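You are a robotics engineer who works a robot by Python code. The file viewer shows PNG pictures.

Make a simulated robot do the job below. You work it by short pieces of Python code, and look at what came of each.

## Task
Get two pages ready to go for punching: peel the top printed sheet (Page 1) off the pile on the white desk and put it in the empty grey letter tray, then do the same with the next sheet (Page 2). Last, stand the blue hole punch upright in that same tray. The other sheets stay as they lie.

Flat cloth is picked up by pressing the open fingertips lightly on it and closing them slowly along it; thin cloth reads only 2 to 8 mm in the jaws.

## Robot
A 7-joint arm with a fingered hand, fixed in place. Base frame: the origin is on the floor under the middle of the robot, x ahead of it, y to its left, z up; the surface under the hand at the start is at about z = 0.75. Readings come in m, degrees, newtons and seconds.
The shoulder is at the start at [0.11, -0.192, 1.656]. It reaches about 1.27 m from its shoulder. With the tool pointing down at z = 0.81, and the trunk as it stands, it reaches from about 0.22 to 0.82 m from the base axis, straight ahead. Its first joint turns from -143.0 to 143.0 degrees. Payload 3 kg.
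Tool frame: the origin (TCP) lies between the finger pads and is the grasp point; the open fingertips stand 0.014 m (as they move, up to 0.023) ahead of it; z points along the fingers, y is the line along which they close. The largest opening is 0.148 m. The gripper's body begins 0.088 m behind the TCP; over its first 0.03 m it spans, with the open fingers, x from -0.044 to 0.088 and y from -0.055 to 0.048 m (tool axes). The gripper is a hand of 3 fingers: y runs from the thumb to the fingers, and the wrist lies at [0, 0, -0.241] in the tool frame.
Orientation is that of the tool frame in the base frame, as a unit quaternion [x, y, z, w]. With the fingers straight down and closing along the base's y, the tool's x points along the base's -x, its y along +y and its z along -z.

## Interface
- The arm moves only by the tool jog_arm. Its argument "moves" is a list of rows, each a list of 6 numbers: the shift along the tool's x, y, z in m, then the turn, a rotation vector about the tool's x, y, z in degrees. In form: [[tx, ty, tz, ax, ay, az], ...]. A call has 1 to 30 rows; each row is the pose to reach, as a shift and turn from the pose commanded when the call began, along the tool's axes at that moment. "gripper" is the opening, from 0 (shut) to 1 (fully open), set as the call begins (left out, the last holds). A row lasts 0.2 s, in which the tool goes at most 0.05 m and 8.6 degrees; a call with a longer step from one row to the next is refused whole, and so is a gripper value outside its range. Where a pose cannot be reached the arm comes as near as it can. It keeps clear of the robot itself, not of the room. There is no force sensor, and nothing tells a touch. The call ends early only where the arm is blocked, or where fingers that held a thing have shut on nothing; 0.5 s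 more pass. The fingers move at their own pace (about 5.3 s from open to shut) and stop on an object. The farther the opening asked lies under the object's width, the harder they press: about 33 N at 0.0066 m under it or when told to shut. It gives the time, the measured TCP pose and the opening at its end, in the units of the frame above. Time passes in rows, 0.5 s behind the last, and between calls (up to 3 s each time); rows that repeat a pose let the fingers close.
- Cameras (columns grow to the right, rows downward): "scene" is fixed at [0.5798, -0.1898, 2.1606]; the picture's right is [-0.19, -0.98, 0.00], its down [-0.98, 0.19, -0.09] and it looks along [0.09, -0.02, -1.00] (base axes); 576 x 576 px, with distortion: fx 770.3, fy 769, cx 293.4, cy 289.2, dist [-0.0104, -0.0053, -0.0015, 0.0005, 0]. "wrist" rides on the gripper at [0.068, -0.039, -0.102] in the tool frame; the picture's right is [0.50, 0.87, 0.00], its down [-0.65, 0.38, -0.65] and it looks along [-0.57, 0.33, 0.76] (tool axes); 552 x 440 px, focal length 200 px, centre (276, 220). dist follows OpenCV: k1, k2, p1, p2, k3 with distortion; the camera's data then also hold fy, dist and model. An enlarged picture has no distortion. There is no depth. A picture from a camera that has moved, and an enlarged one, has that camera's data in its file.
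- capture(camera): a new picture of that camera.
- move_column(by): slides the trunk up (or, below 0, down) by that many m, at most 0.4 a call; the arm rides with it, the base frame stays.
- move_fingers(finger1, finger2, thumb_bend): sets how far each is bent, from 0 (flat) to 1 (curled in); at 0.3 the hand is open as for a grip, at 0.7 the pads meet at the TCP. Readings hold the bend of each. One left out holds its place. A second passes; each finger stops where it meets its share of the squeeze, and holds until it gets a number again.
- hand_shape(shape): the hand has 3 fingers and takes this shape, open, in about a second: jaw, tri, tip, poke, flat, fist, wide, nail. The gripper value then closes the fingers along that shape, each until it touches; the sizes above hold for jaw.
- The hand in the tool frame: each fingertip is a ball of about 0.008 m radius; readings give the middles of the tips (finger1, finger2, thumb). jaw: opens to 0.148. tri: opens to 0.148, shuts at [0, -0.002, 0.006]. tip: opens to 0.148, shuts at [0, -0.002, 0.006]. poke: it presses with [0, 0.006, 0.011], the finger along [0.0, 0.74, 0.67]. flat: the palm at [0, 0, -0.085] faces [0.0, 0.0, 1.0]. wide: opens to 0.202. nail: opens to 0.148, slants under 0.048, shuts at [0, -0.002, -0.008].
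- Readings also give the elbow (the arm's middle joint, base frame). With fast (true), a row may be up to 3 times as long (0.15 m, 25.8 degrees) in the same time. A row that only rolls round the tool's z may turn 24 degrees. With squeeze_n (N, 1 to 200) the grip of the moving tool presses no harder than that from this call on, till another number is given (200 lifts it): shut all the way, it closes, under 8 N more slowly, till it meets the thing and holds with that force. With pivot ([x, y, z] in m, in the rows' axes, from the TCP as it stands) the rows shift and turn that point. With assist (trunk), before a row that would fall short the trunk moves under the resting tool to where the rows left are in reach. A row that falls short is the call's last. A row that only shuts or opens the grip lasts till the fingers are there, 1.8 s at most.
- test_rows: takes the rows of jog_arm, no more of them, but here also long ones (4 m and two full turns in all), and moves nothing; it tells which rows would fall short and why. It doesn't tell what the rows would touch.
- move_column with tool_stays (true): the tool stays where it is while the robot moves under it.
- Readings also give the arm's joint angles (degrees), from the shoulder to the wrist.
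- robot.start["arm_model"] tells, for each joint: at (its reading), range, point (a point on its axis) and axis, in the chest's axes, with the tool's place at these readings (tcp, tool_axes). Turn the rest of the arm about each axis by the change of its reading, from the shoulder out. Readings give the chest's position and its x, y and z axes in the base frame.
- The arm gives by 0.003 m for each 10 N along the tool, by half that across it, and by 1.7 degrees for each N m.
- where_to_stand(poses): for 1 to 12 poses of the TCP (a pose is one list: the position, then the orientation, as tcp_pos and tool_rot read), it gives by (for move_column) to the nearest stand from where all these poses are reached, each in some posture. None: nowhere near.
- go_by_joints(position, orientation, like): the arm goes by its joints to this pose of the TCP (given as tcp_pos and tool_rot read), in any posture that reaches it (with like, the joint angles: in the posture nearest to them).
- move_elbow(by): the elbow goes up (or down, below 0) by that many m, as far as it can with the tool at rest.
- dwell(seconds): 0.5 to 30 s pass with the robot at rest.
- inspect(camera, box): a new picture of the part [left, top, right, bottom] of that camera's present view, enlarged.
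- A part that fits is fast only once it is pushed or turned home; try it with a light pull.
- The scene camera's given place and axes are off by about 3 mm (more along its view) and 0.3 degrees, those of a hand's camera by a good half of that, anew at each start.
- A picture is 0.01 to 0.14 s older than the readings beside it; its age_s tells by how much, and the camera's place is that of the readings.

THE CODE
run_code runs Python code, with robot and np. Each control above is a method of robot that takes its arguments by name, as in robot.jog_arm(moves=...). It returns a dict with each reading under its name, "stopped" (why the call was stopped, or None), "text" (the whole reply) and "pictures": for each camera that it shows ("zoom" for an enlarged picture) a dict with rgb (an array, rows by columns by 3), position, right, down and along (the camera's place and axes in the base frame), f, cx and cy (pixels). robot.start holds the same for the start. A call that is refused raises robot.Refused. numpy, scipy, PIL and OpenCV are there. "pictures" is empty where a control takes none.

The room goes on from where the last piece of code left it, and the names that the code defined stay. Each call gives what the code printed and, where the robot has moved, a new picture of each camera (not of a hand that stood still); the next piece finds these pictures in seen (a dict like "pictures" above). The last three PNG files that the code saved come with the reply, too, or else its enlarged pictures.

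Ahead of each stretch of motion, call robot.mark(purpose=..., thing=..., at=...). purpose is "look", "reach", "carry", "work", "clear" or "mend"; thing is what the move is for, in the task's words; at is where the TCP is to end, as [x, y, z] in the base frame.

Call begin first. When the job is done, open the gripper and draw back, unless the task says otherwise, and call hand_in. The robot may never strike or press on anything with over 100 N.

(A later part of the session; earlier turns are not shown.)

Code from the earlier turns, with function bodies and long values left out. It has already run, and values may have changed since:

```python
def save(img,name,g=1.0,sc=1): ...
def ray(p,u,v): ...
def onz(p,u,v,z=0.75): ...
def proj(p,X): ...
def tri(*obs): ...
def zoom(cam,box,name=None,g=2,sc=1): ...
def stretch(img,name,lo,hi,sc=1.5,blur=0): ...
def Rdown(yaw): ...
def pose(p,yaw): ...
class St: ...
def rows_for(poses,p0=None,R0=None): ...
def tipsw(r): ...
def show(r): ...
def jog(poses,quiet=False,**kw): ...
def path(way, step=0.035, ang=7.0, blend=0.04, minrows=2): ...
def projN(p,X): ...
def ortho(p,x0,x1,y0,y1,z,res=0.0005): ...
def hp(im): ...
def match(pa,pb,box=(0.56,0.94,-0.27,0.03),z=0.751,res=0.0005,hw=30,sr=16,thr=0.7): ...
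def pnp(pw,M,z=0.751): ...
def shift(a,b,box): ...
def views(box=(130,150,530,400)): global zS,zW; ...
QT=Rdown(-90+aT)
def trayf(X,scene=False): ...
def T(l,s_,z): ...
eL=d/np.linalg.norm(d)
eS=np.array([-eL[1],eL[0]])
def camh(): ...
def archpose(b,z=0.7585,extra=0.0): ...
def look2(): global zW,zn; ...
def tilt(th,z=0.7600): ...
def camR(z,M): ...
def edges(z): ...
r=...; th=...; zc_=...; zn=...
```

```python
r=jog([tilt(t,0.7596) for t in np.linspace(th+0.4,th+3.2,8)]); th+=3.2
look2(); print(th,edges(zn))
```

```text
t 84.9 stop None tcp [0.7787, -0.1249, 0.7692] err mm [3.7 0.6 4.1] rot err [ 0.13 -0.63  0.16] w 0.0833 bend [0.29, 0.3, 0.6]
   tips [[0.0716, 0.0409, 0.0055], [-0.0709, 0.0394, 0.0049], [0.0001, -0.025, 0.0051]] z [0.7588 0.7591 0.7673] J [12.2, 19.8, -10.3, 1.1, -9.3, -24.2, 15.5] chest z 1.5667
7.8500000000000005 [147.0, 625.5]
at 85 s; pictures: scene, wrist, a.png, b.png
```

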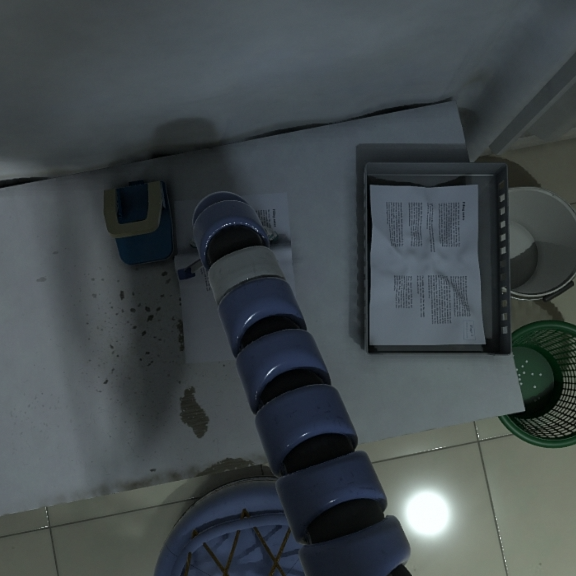

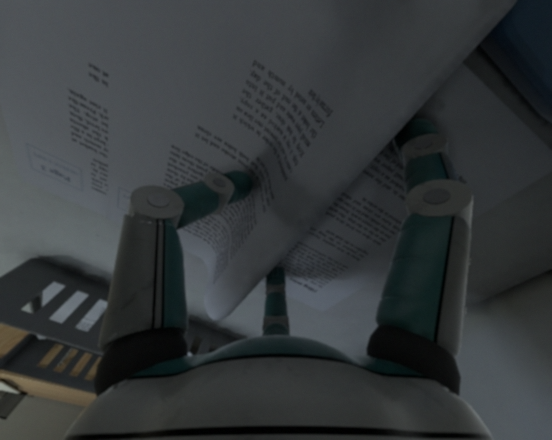

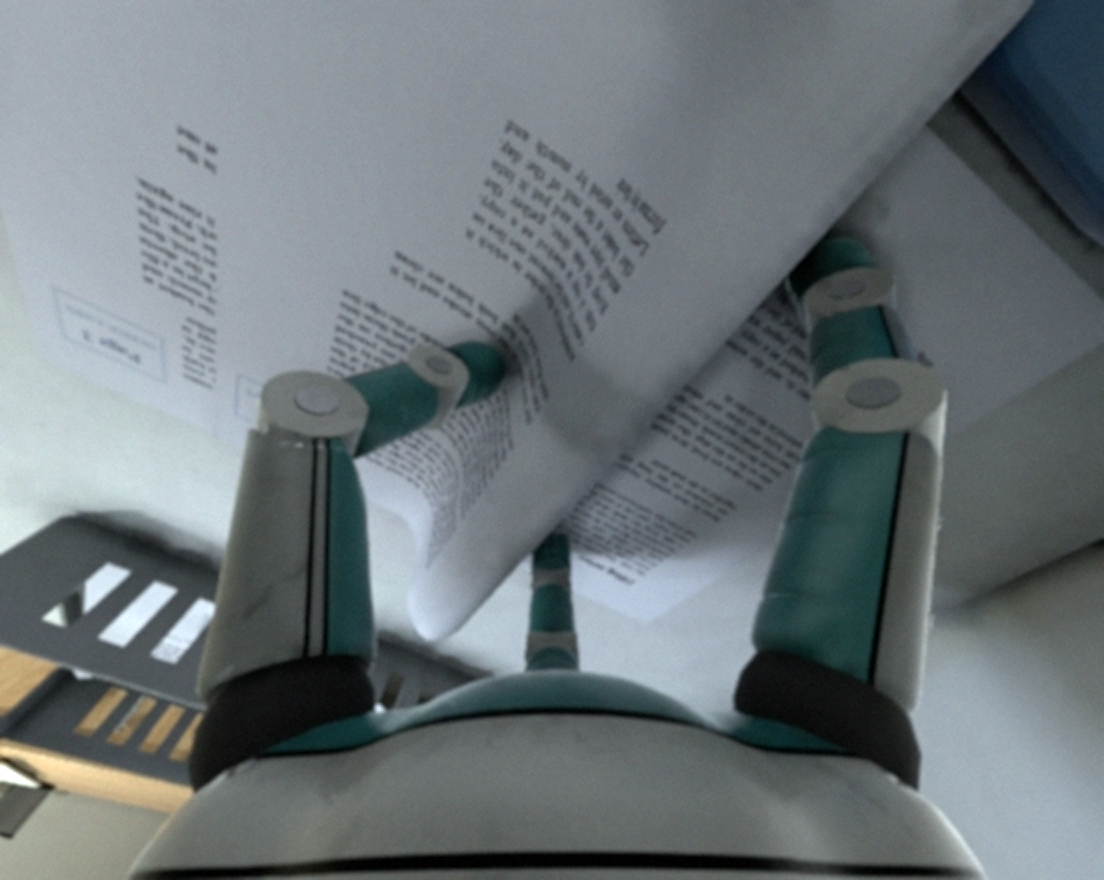

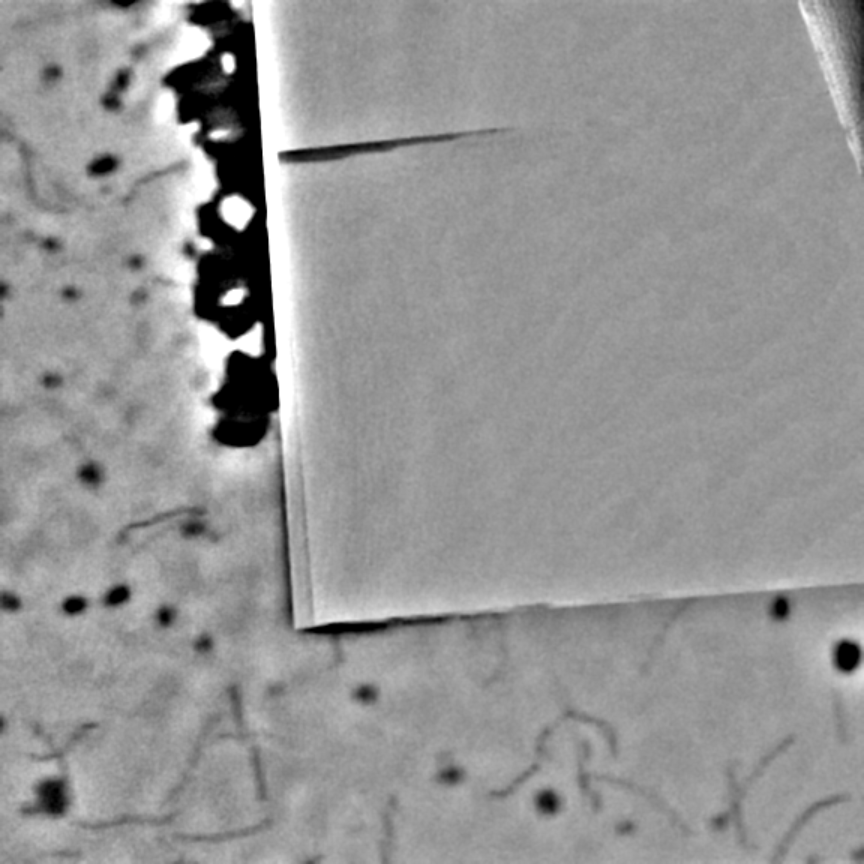

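```python
r=robot.move_fingers(thumb_bend=0.71); show(r)
robot.mark(purpose='carry',thing='next sheet (Page 2)',at=[float(x) for x in T(0.016,0,0.83)])
r=jog([tilt(t,z) for t,z in [(7.6,0.7598),(7.2,0.760),(6.8,0.7605),(6.3,0.7615),(5.8,0.763),(5.3,0.765),(4.8,0.767),(4.3,0.770),(3.8,0.774),(3.2,0.779),(2.6,0.785),(2.0,0.793),(1.3,0.802),(0.6,0.811),(0,0.817)]])
look2(); print(edges(zn))
zq=zoom('scene',[160,180,350,370],'c.png',2.2,1.6)
```

```text
t 85.7 stop None tcp [0.7787, -0.1247, 0.7692] err mm [3.7 0.8 4.1] rot err [ 0.13 -0.63  0.16] w 0.0714 bend [0.29, 0.3, 0.71]
   tips [[0.0716, 0.0409, 0.0055], [-0.0709, 0.0394, 0.0049], [0.0006, -0.0069, 0.0063]] z [0.7588 0.7591 0.7638] J [12.1, 19.8, -10.2, 1.1, -9.2, -24.2, 15.5] chest z 1.5667
t 89.4 stop None tcp [0.7715, -0.1245, 0.8183] err mm [-1.2  0.8  1.3] rot err [-0.24  0.09  0.18] w 0.0713 bend [0.29, 0.3, 0.7]
   tips [[0.0722, 0.0423, 0.0059], [-0.0711, 0.0412, 0.0049], [-0.0003, -0.0055, 0.0053]] z [0.812  0.8137 0.813 ] J [38.6, 23.6, -27.3, -6.1, -19.3, -18.5, 31.5] chest z 1.5667
[648.0, 693.0]
at 89 s; pictures: scene, wrist, a.png, b.png, c.png
```

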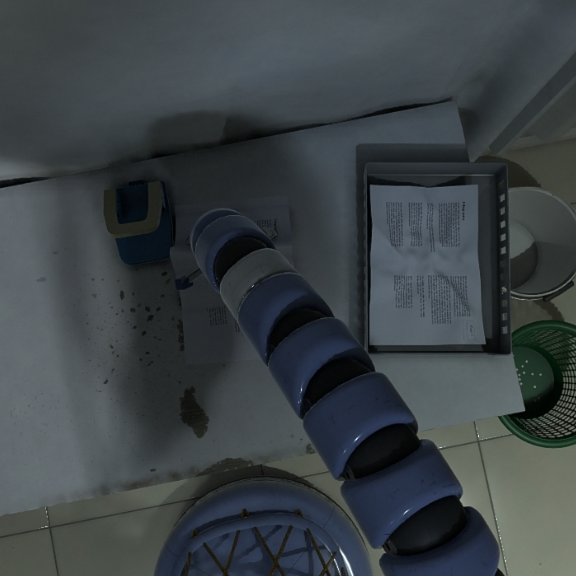

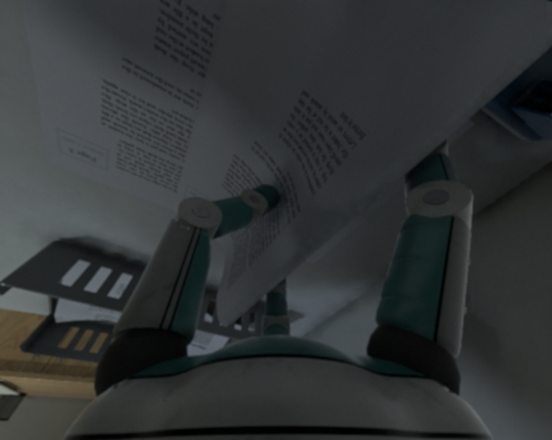

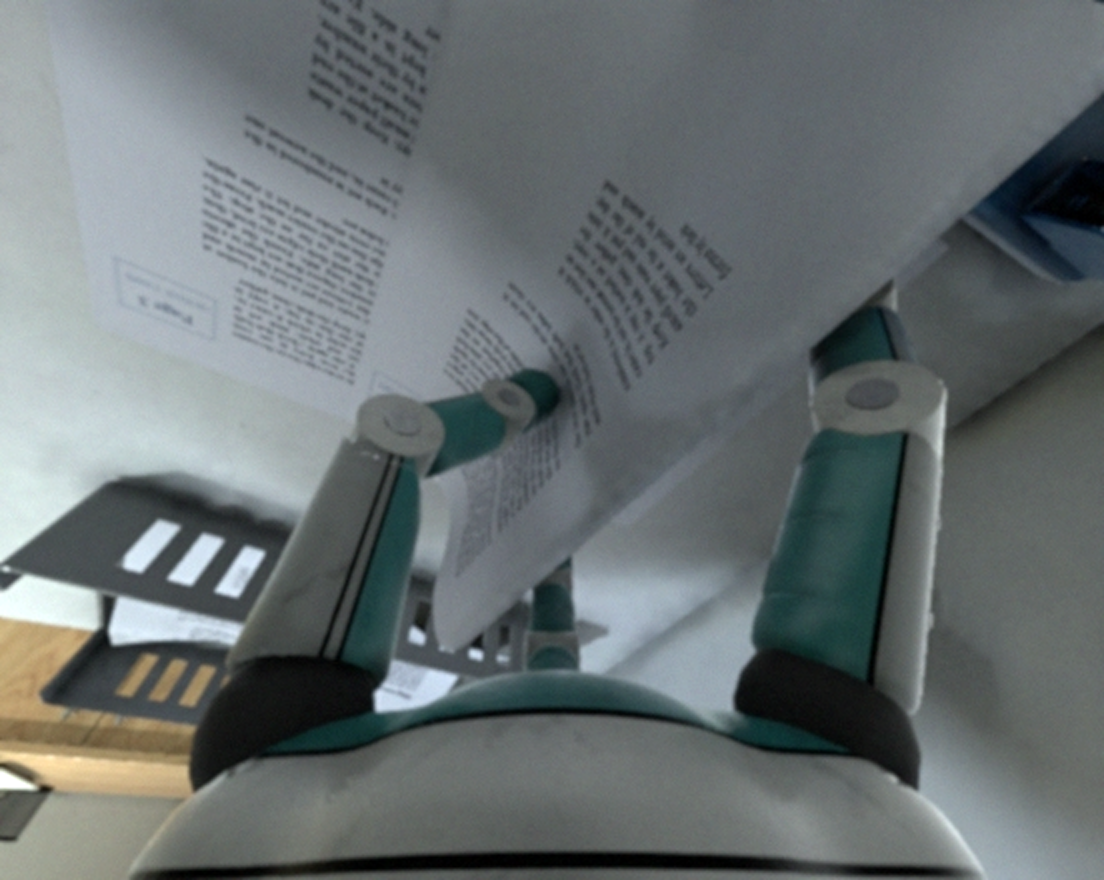

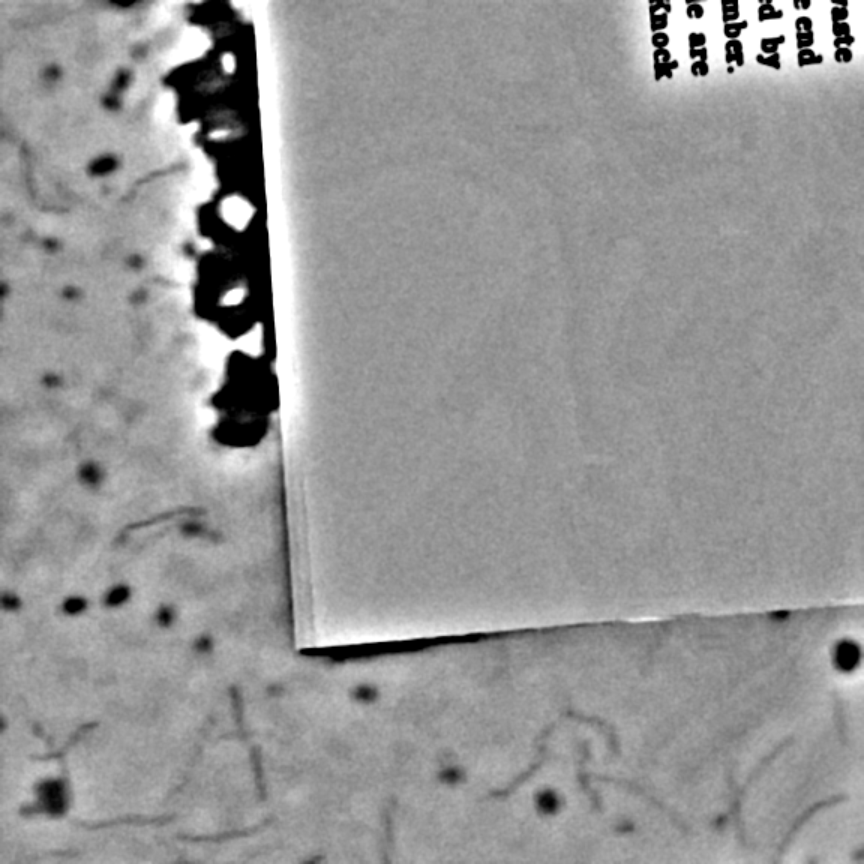

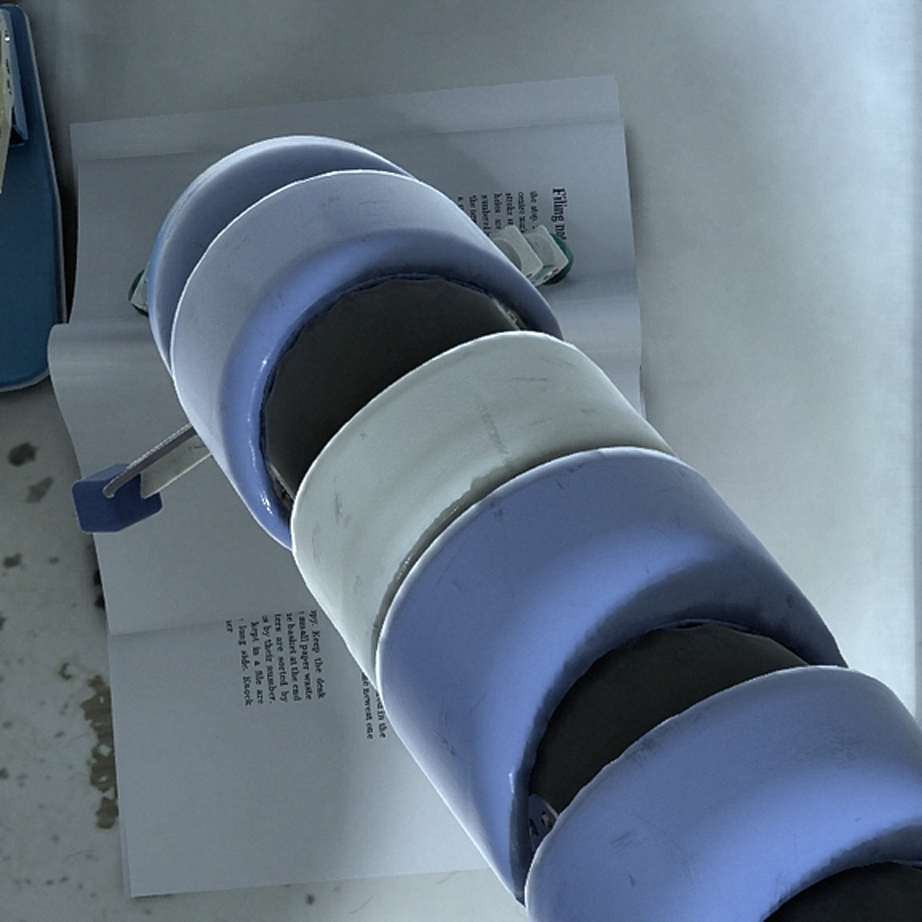

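```python
ps=[tilt(0,z) for z in (0.822,0.829,0.837,0.846,0.856,0.867,0.880,0.895,0.912,0.928,0.941,0.95)]
print(robot.test_rows(moves=rows_for(ps+[(T(-0.017,0,0.95),QT),(T(0.0,0,0.82),QT)]))['text'])
r=jog(ps)
views((140,170,360,390))
```

```text
every row is in reach
fingertips at the last pose, as now bent (base frame): [[0.761, -0.413, 0.816], [0.732, -0.554, 0.817], [0.7, -0.475, 0.817]]
t 92.4 stop None tcp [0.772, -0.123, 0.9519] err mm [-0.7  2.3  1.9] rot err [-0.16  0.01  0.18] w 0.0713 bend [0.29, 0.3, 0.7]
   tips [[0.0722, 0.0423, 0.0059], [-0.0711, 0.0412, 0.0049], [-0.0003, -0.0055, 0.0053]] z [0.9458 0.9472 0.9466] J [39.7, 34.7, -35.8, -12.0, 17.7, -16.0, 25.2] chest z 1.5642
at 93 s; pictures: scene, wrist, a.png, b.png
```

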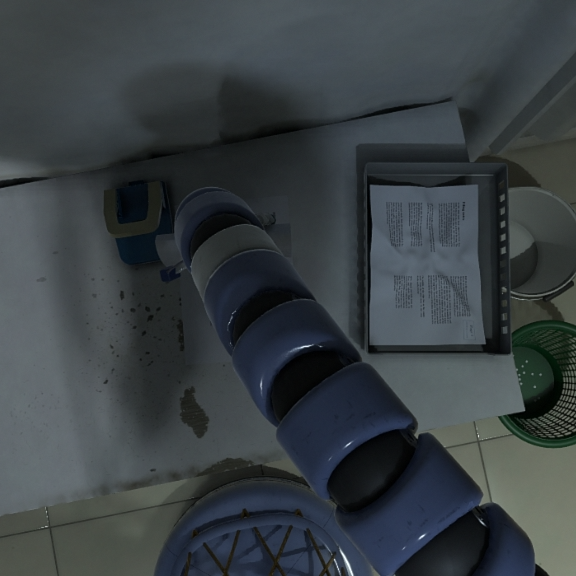

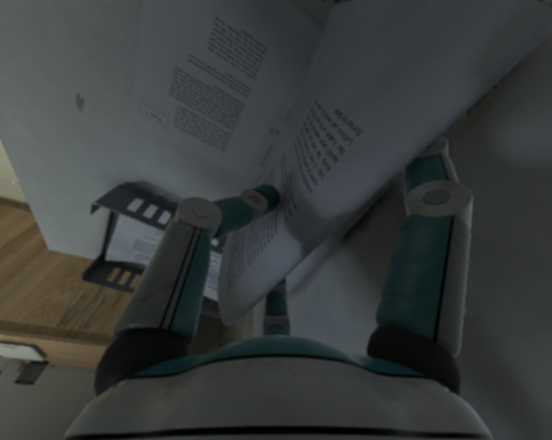

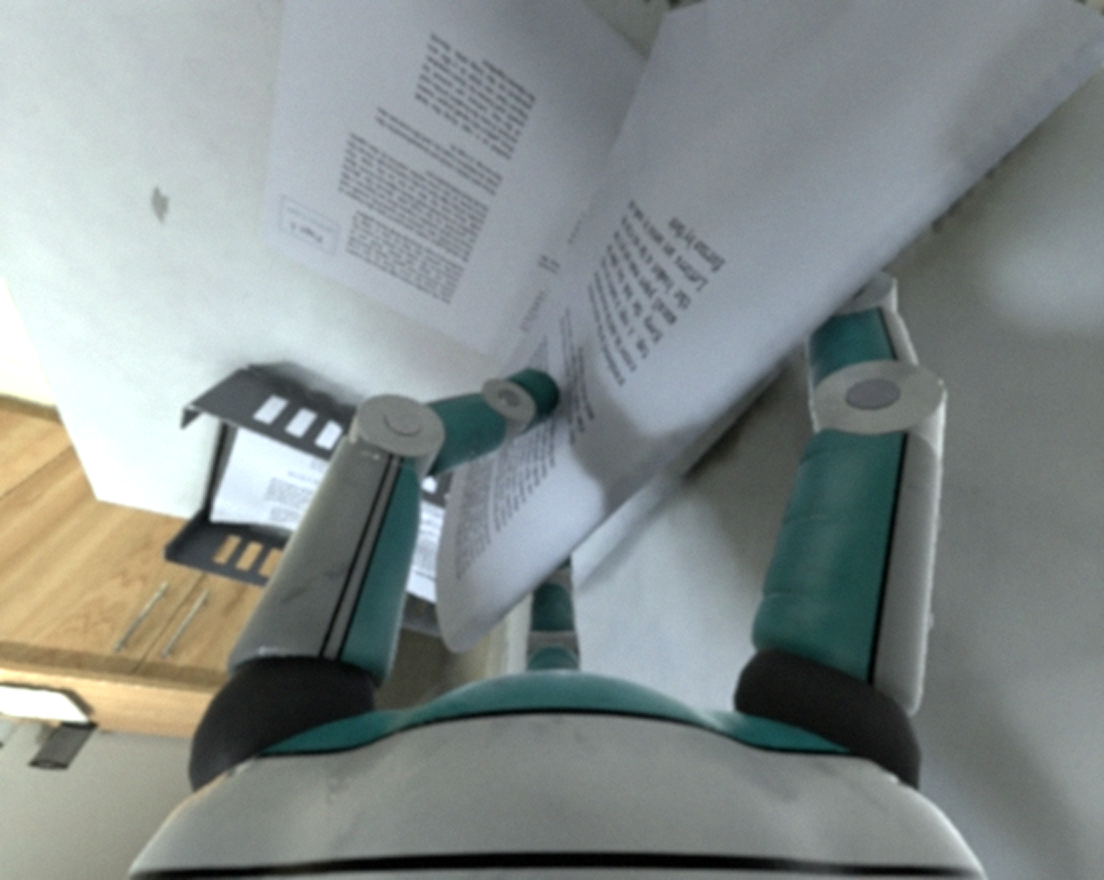

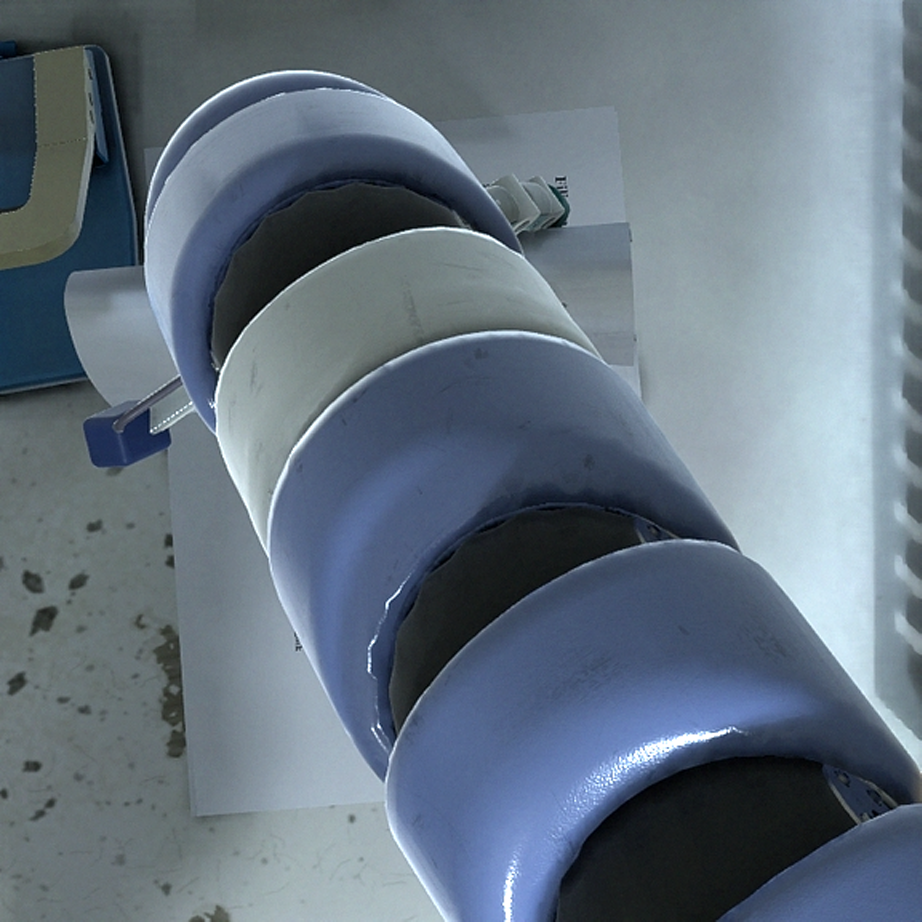

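```python
o,d=ray(zW,667/2,13/2); tp=np.array(r['tcp_pos']); ex=np.r_[eS,0]
X=o+d*((0.105-(o-tp)@ex)/(d@ex)); print('near tail corner',X,(X-tp)[:2]@eL)
for u,v in [(66,295),(634,258)]:
    Y=onz(zS,u/1.6,v/1.6,0.99)[:2]-[0.002,0.003]-tp[:2]; print(Y@eL,Y@eS)
if X[2]>0.835:
    ps=path([(T(0.012,0.0,0.95),QT)],step=0.03)
    r=jog(ps)
    views((310,140,540,370))
```

```text
near tail corner [ 0.7692 -0.0171  0.8443] -0.013900453799541466
0.017492121709464476 0.10453414468973299
0.01236810014952494 -0.1045269635668723
t 96.0 stop None tcp [0.7183, -0.4778, 0.9525] err mm [-0.   0.7  2.5] rot err [-0.15  0.18  0.31] w 0.0713 bend [0.29, 0.3, 0.7]
   tips [[0.0722, 0.0423, 0.0059], [-0.0711, 0.0412, 0.0049], [-0.0003, -0.0055, 0.0053]] z [0.9463 0.9477 0.9472] J [65.2, 35.4, -32.9, -13.5, 20.7, -14.9, -4.1] chest z 1.566
at 96 s; pictures: scene, wrist, a.png, b.png
```

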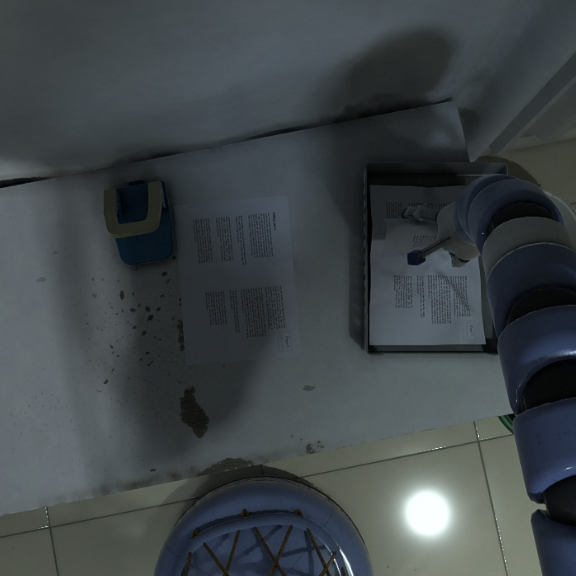

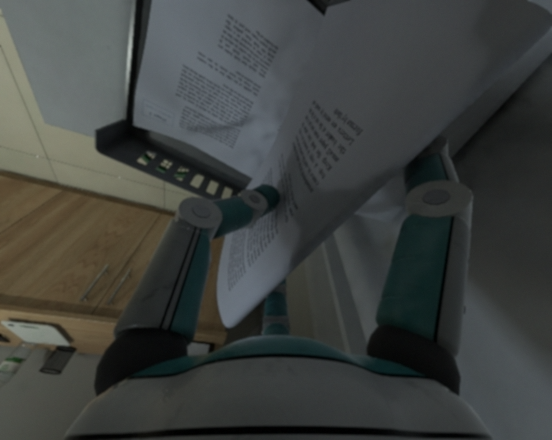

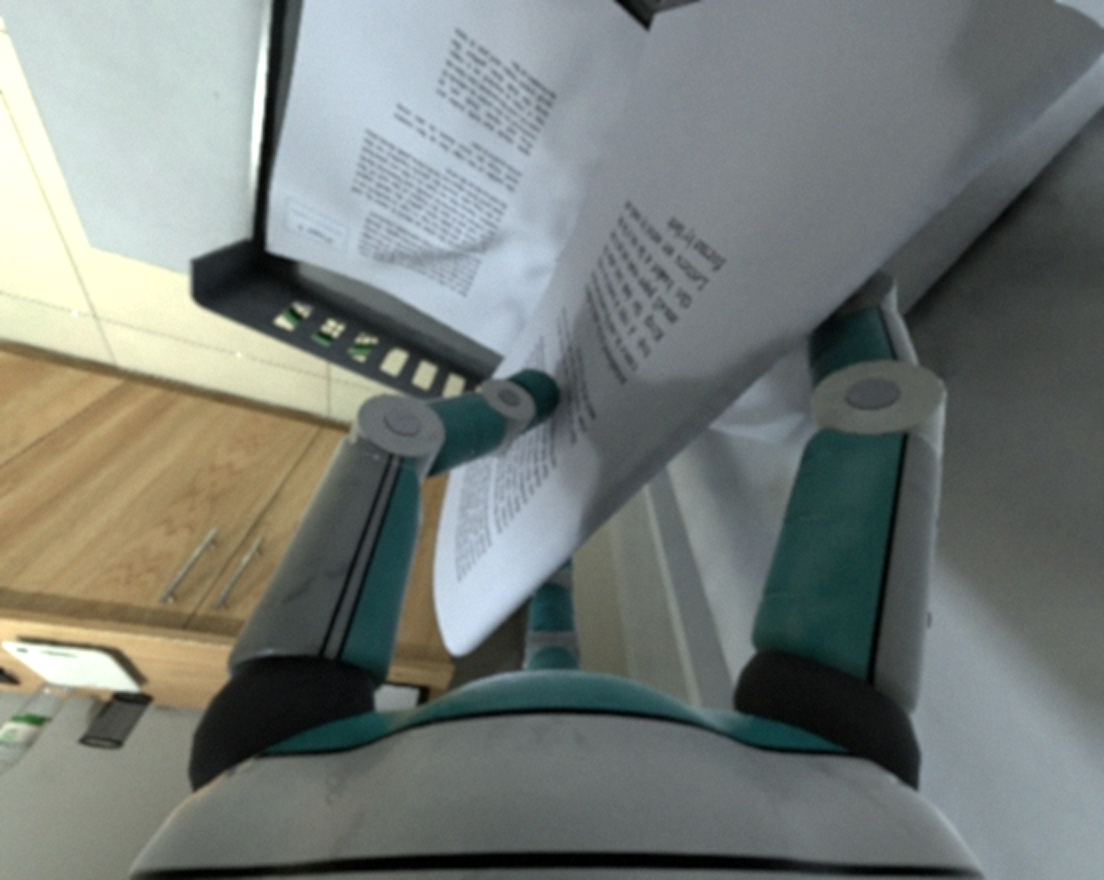

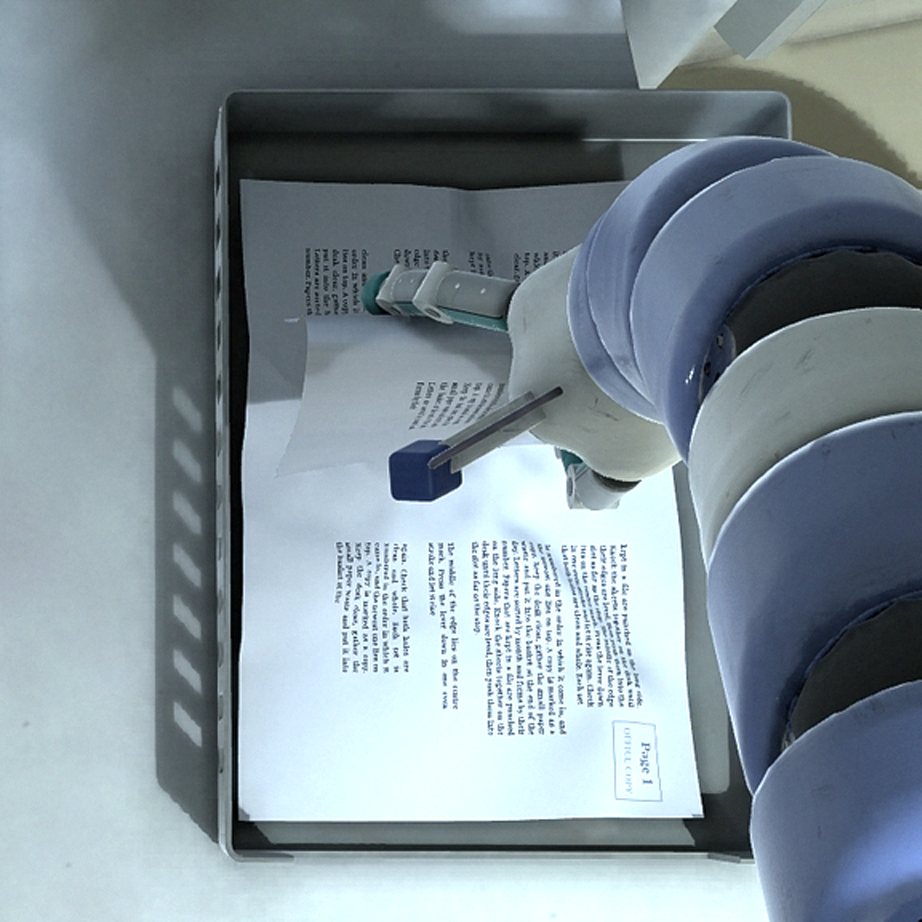

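```python
r=jog(path([(T(0.012,0.001,0.880),QT)],step=0.025))
r=robot.move_fingers(thumb_bend=0.58); show(r)
r=jog([(T(l,0.001,z),QT) for l,z in zip(np.linspace(0.012,0.008,10),(0.878,0.875,0.871,0.866,0.860,0.853,0.846,0.839,0.833,0.830))])
views((310,140,540,370))
```

```text
t 97.5 stop None tcp [0.7177, -0.4774, 0.8829] err mm [-0.8  0.1  2.9] rot err [-0.22  0.27  0.31] w 0.0713 bend [0.29, 0.3, 0.7]
   tips [[0.0722, 0.0423, 0.0059], [-0.0711, 0.0412, 0.0049], [-0.0003, -0.0055, 0.0053]] z [0.8765 0.8782 0.8776] J [63.6, 30.6, -28.1, -11.6, 1.7, -14.9, 2.5] chest z 1.5659
t 98.9 stop None tcp [0.718, -0.4774, 0.8823] err mm [-0.5  0.1  2.3] rot err [-0.15  0.18  0.31] w 0.0875 bend [0.29, 0.3, 0.57]
   tips [[0.0722, 0.0423, 0.0059], [-0.0711, 0.0412, 0.0049], [-0.0002, -0.0308, 0.0057]] z [0.8761 0.8775 0.8767] J [63.5, 30.6, -28.1, -11.6, 1.6, -14.9, 2.6] chest z 1.5659
t 101.7 stop None tcp [0.7142, -0.476, 0.8311] err mm [-0.4  0.8  1.1] rot err [-0.15  0.18  0.31] w 0.0872 bend [0.29, 0.3, 0.57]
   tips [[0.0722, 0.0423, 0.0059], [-0.0711, 0.0412, 0.0049], [0.0003, -0.0315, 0.005]] z [0.8249 0.8263 0.8262] J [58.5, 28.3, -23.2, -11.0, -6.1, -14.2, 3.1] chest z 1.5659
at 102 s; pictures: scene, wrist, a.png, b.png
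```

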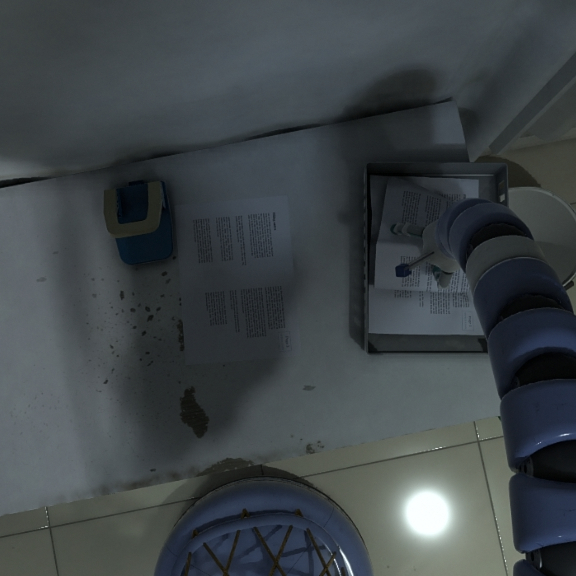

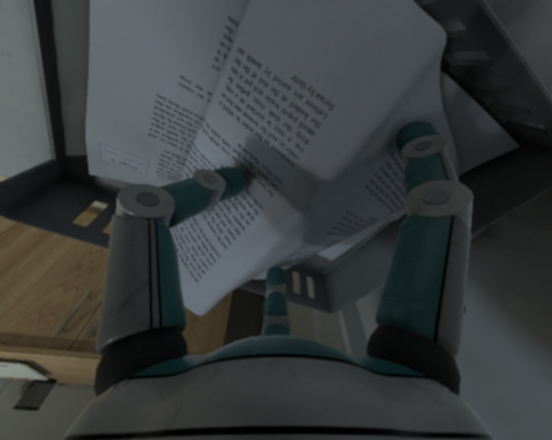

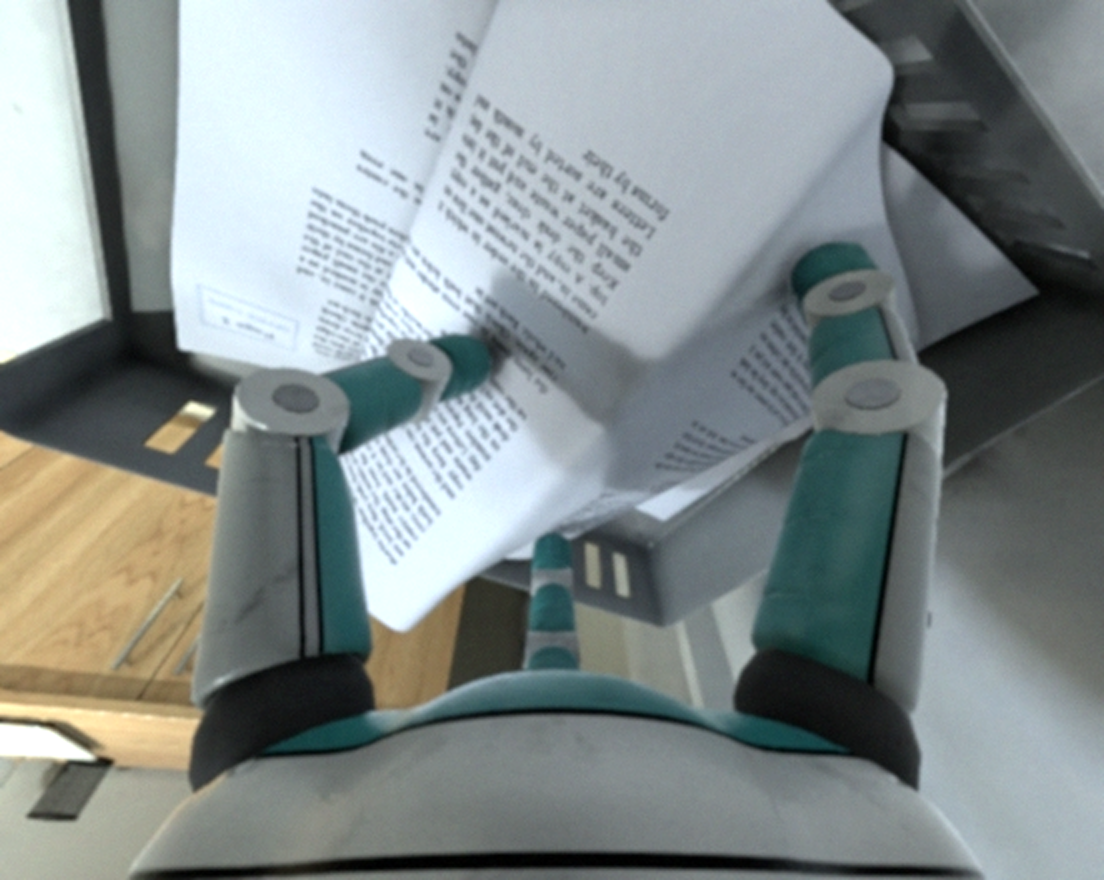

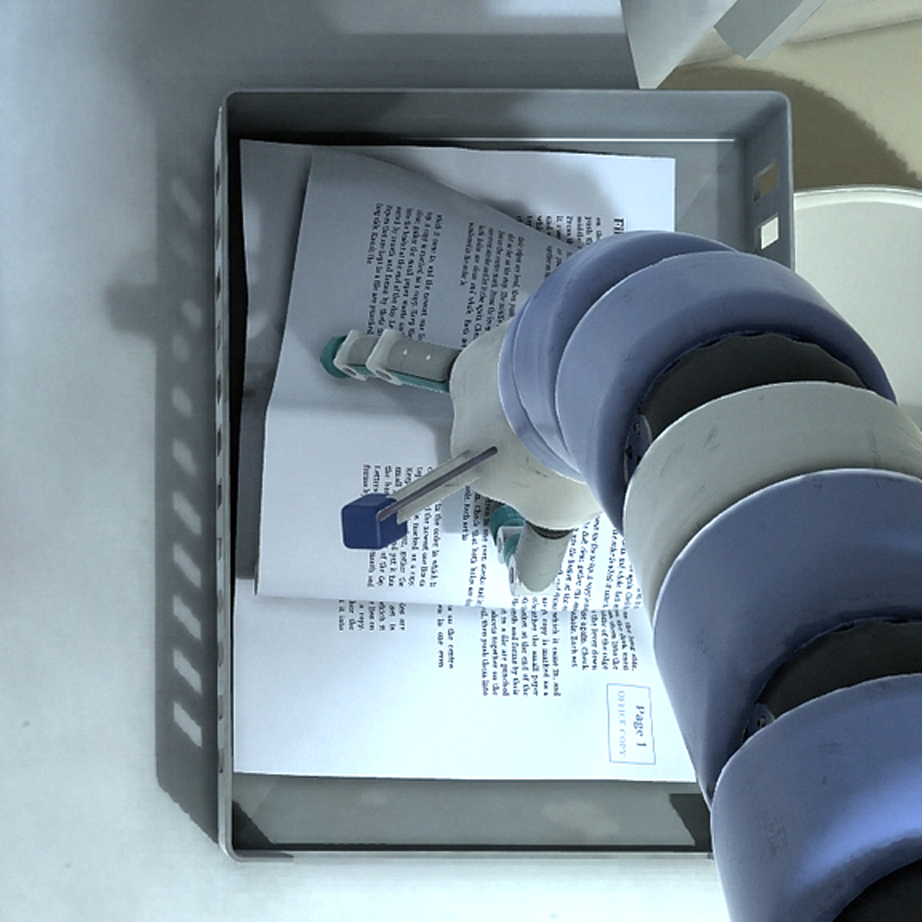

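```python
zoom('wrist',[150,130,430,353],'a.png',2.3,2)
zoom('wrist',[130,0,350,175],'b.png',2.0,2)
zoom('scene',[360,165,510,315],'c.png',2.0,1.6)
for n,u,v in [('NL',256,596),('near mid',650,613),('FL',313,158),('far mid',560,247)]:
    print(n,trayf(onz(zS,u/1.6,v/1.6,0.765),True))
```

```text
NL [-0.0502  0.1064  0.765 ]
near mid [-0.0575 -0.0729  0.765 ]
FL [0.1529 0.0786 0.765 ]
far mid [ 0.1115 -0.0347  0.765 ]
at 102 s; pictures: a.png, b.png, c.png
```

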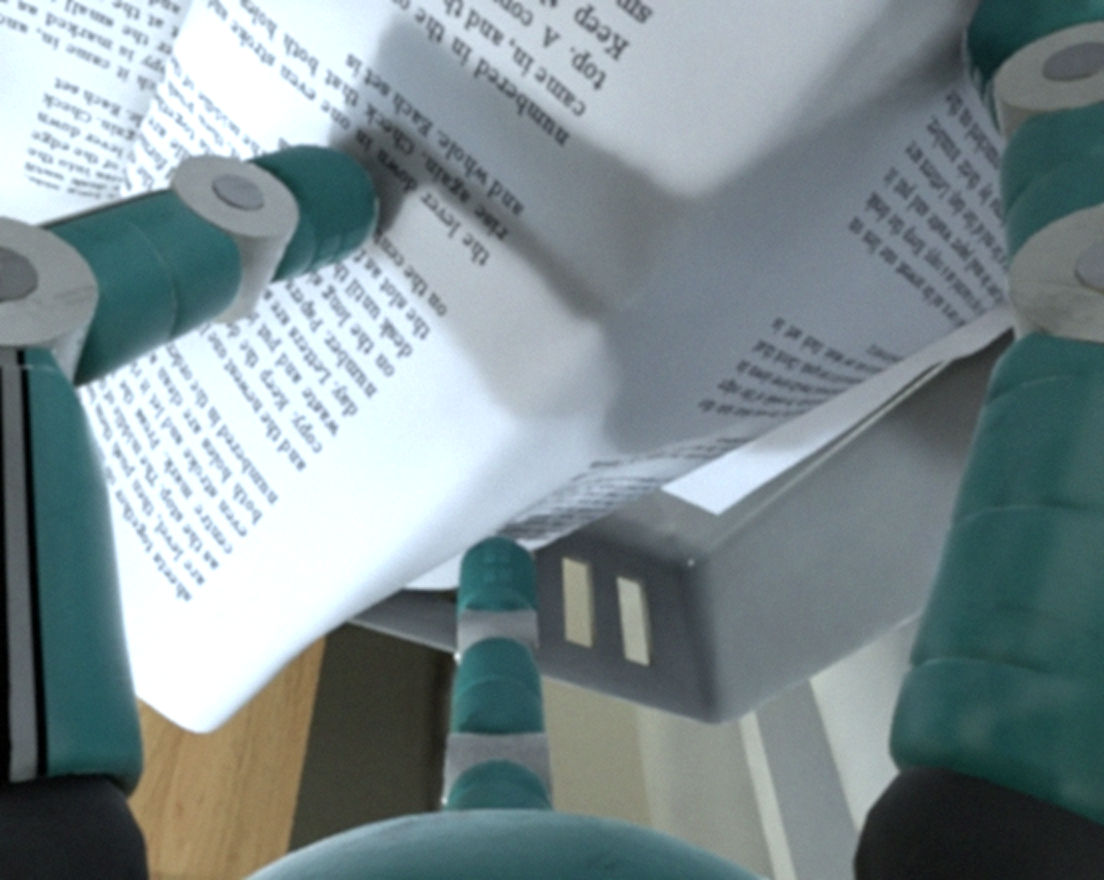

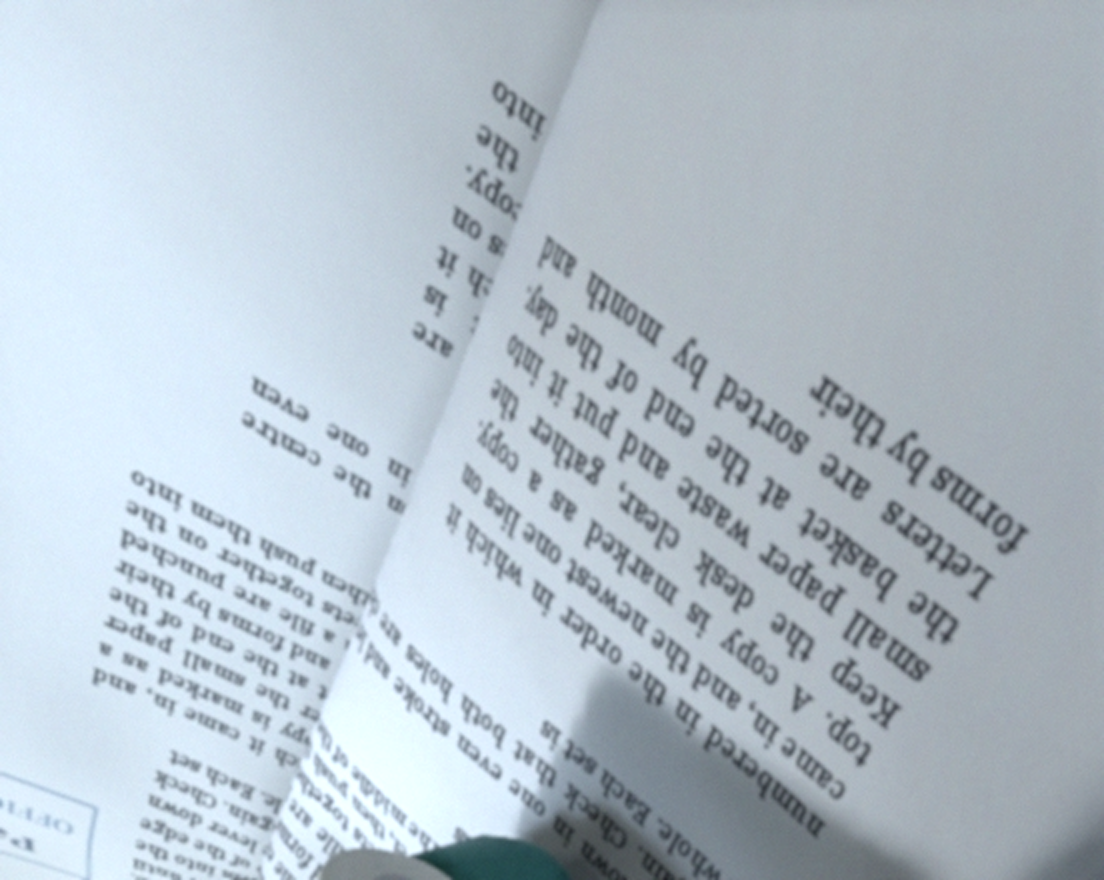

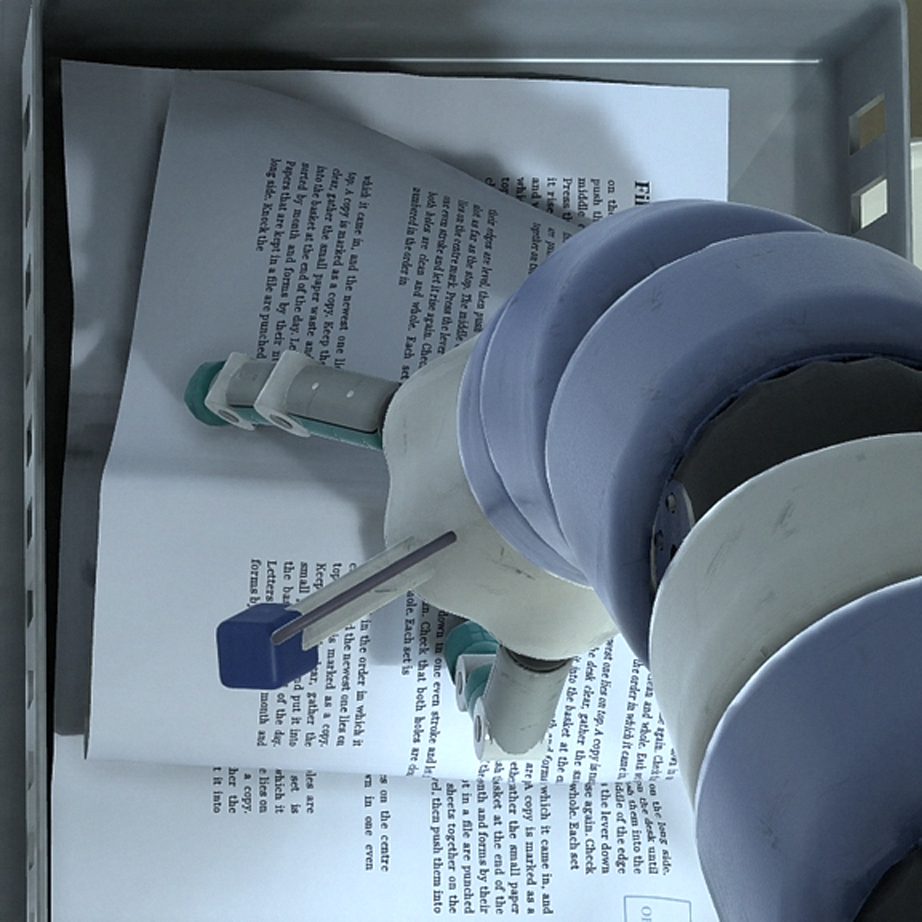

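```python
robot.mark(purpose='mend',thing='next sheet (Page 2)',at=[float(x) for x in T(0.012,0.001,0.89)])
r=jog([(T(l,0.001,z),QT) for l,z in zip(np.linspace(0.008,0.012,6),(0.833,0.839,0.846,0.853,0.858,0.861))])
views((310,140,540,370))
```

```text
t 103.3 stop None tcp [0.7186, -0.4762, 0.8627] err mm [0.1 1.3 1.7] rot err [-0.15  0.18  0.22] w 0.0872 bend [0.29, 0.3, 0.57]
   tips [[0.0722, 0.0423, 0.0059], [-0.0711, 0.0412, 0.0049], [0.0003, -0.0315, 0.005]] z [0.8565 0.8579 0.8578] J [60.6, 29.8, -25.6, -11.5, -1.3, -14.4, 2.5] chest z 1.5659
at 103 s; pictures: scene, wrist, a.png, b.png
```

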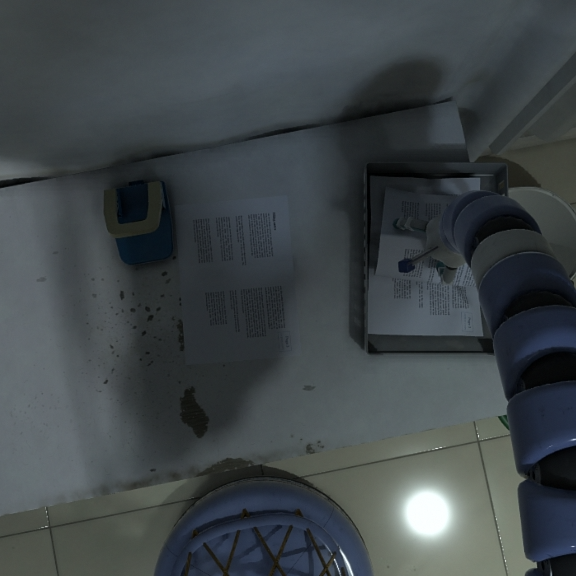

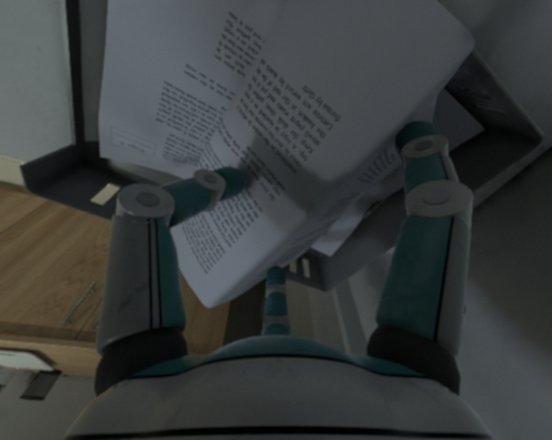

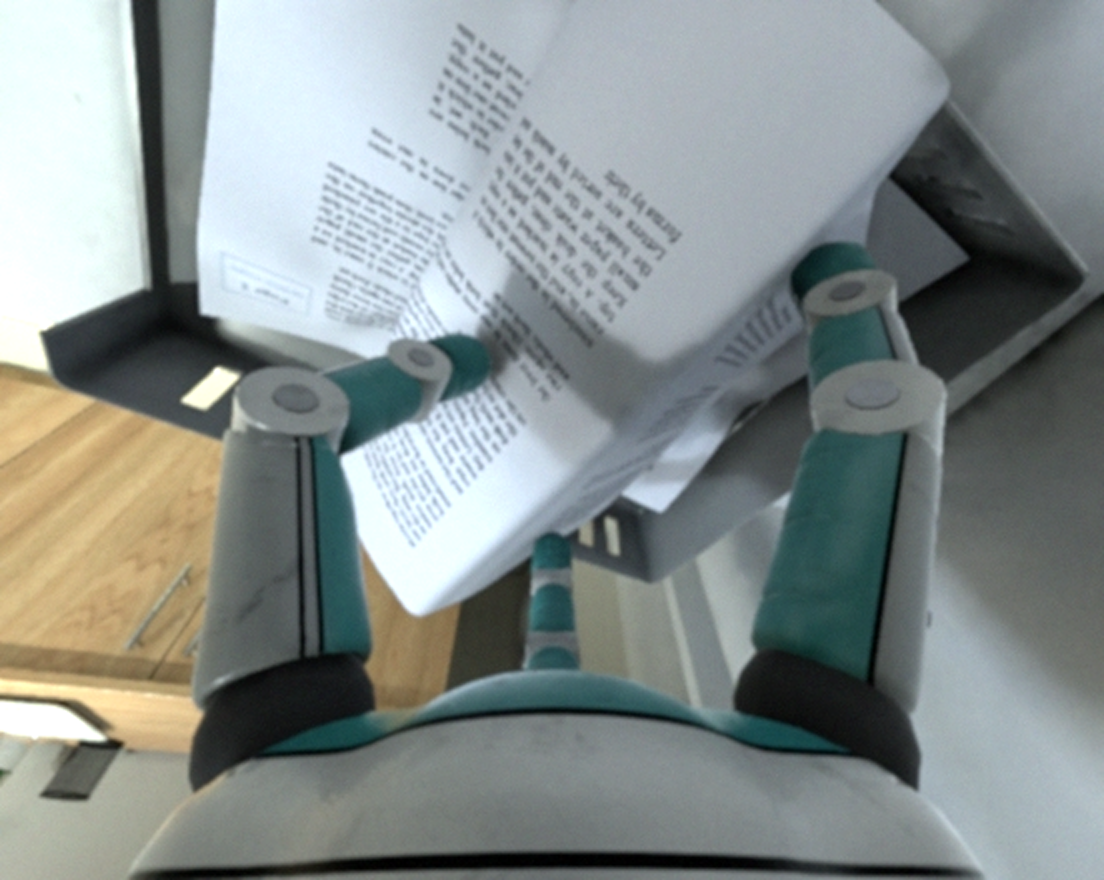

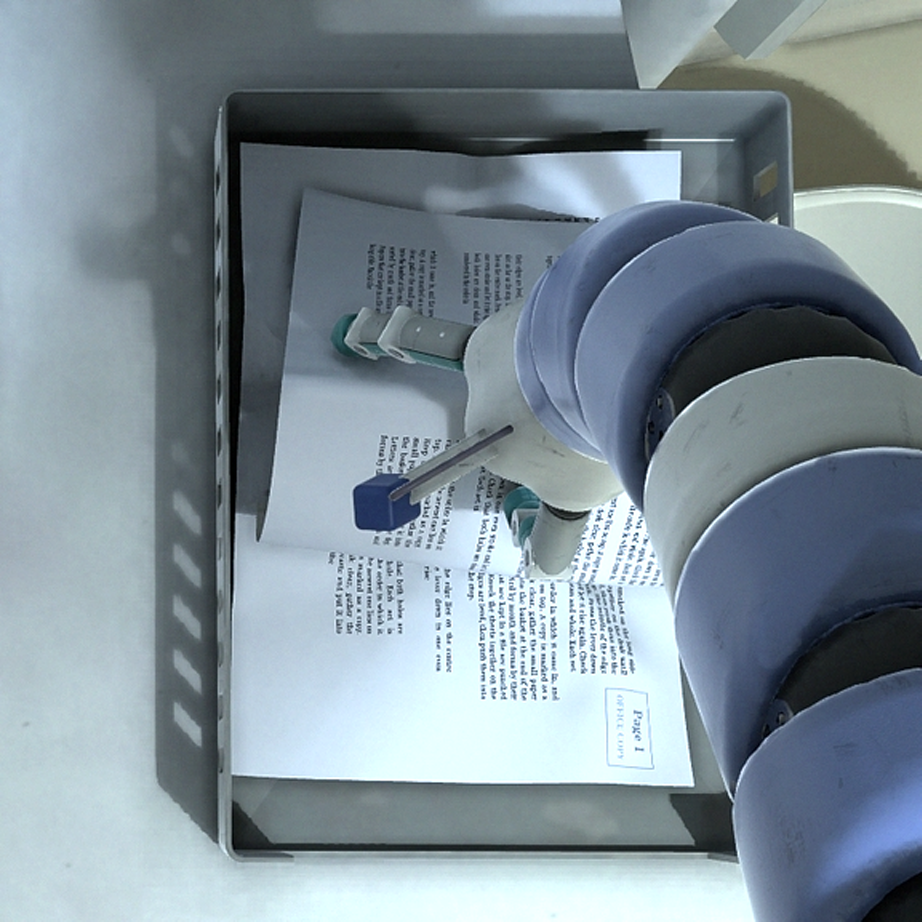

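```python
for n,a,b in [('apex L',(280,378),(947,87)),('forms',(383,435),(680,236))]:
    X,e=tri((zS,a[0]/1.6,a[1]/1.6),(zW,b[0]/2,b[1]/2)); print(n,trayf(X),round(e[0],4))
r=robot.move_fingers(thumb_bend=0.70); show(r)
views((310,140,540,370))
```

```text
apex L [0.0364 0.1081 0.8618] 0.0012
forms [0.0123 0.0629 0.8569] 0.0017
t 104.3 stop None tcp [0.7189, -0.476, 0.8629] err mm [0.4 1.5 1.9] rot err [-0.15  0.18  0.31] w 0.0729 bend [0.29, 0.3, 0.71]
   tips [[0.0722, 0.0423, 0.0059], [-0.0711, 0.0412, 0.0049], [0.0006, -0.0087, 0.0059]] z [0.8567 0.8581 0.857 ] J [60.6, 29.8, -25.6, -11.5, -1.3, -14.4, 2.6] chest z 1.5659
at 104 s; pictures: scene, wrist, a.png, b.png
```

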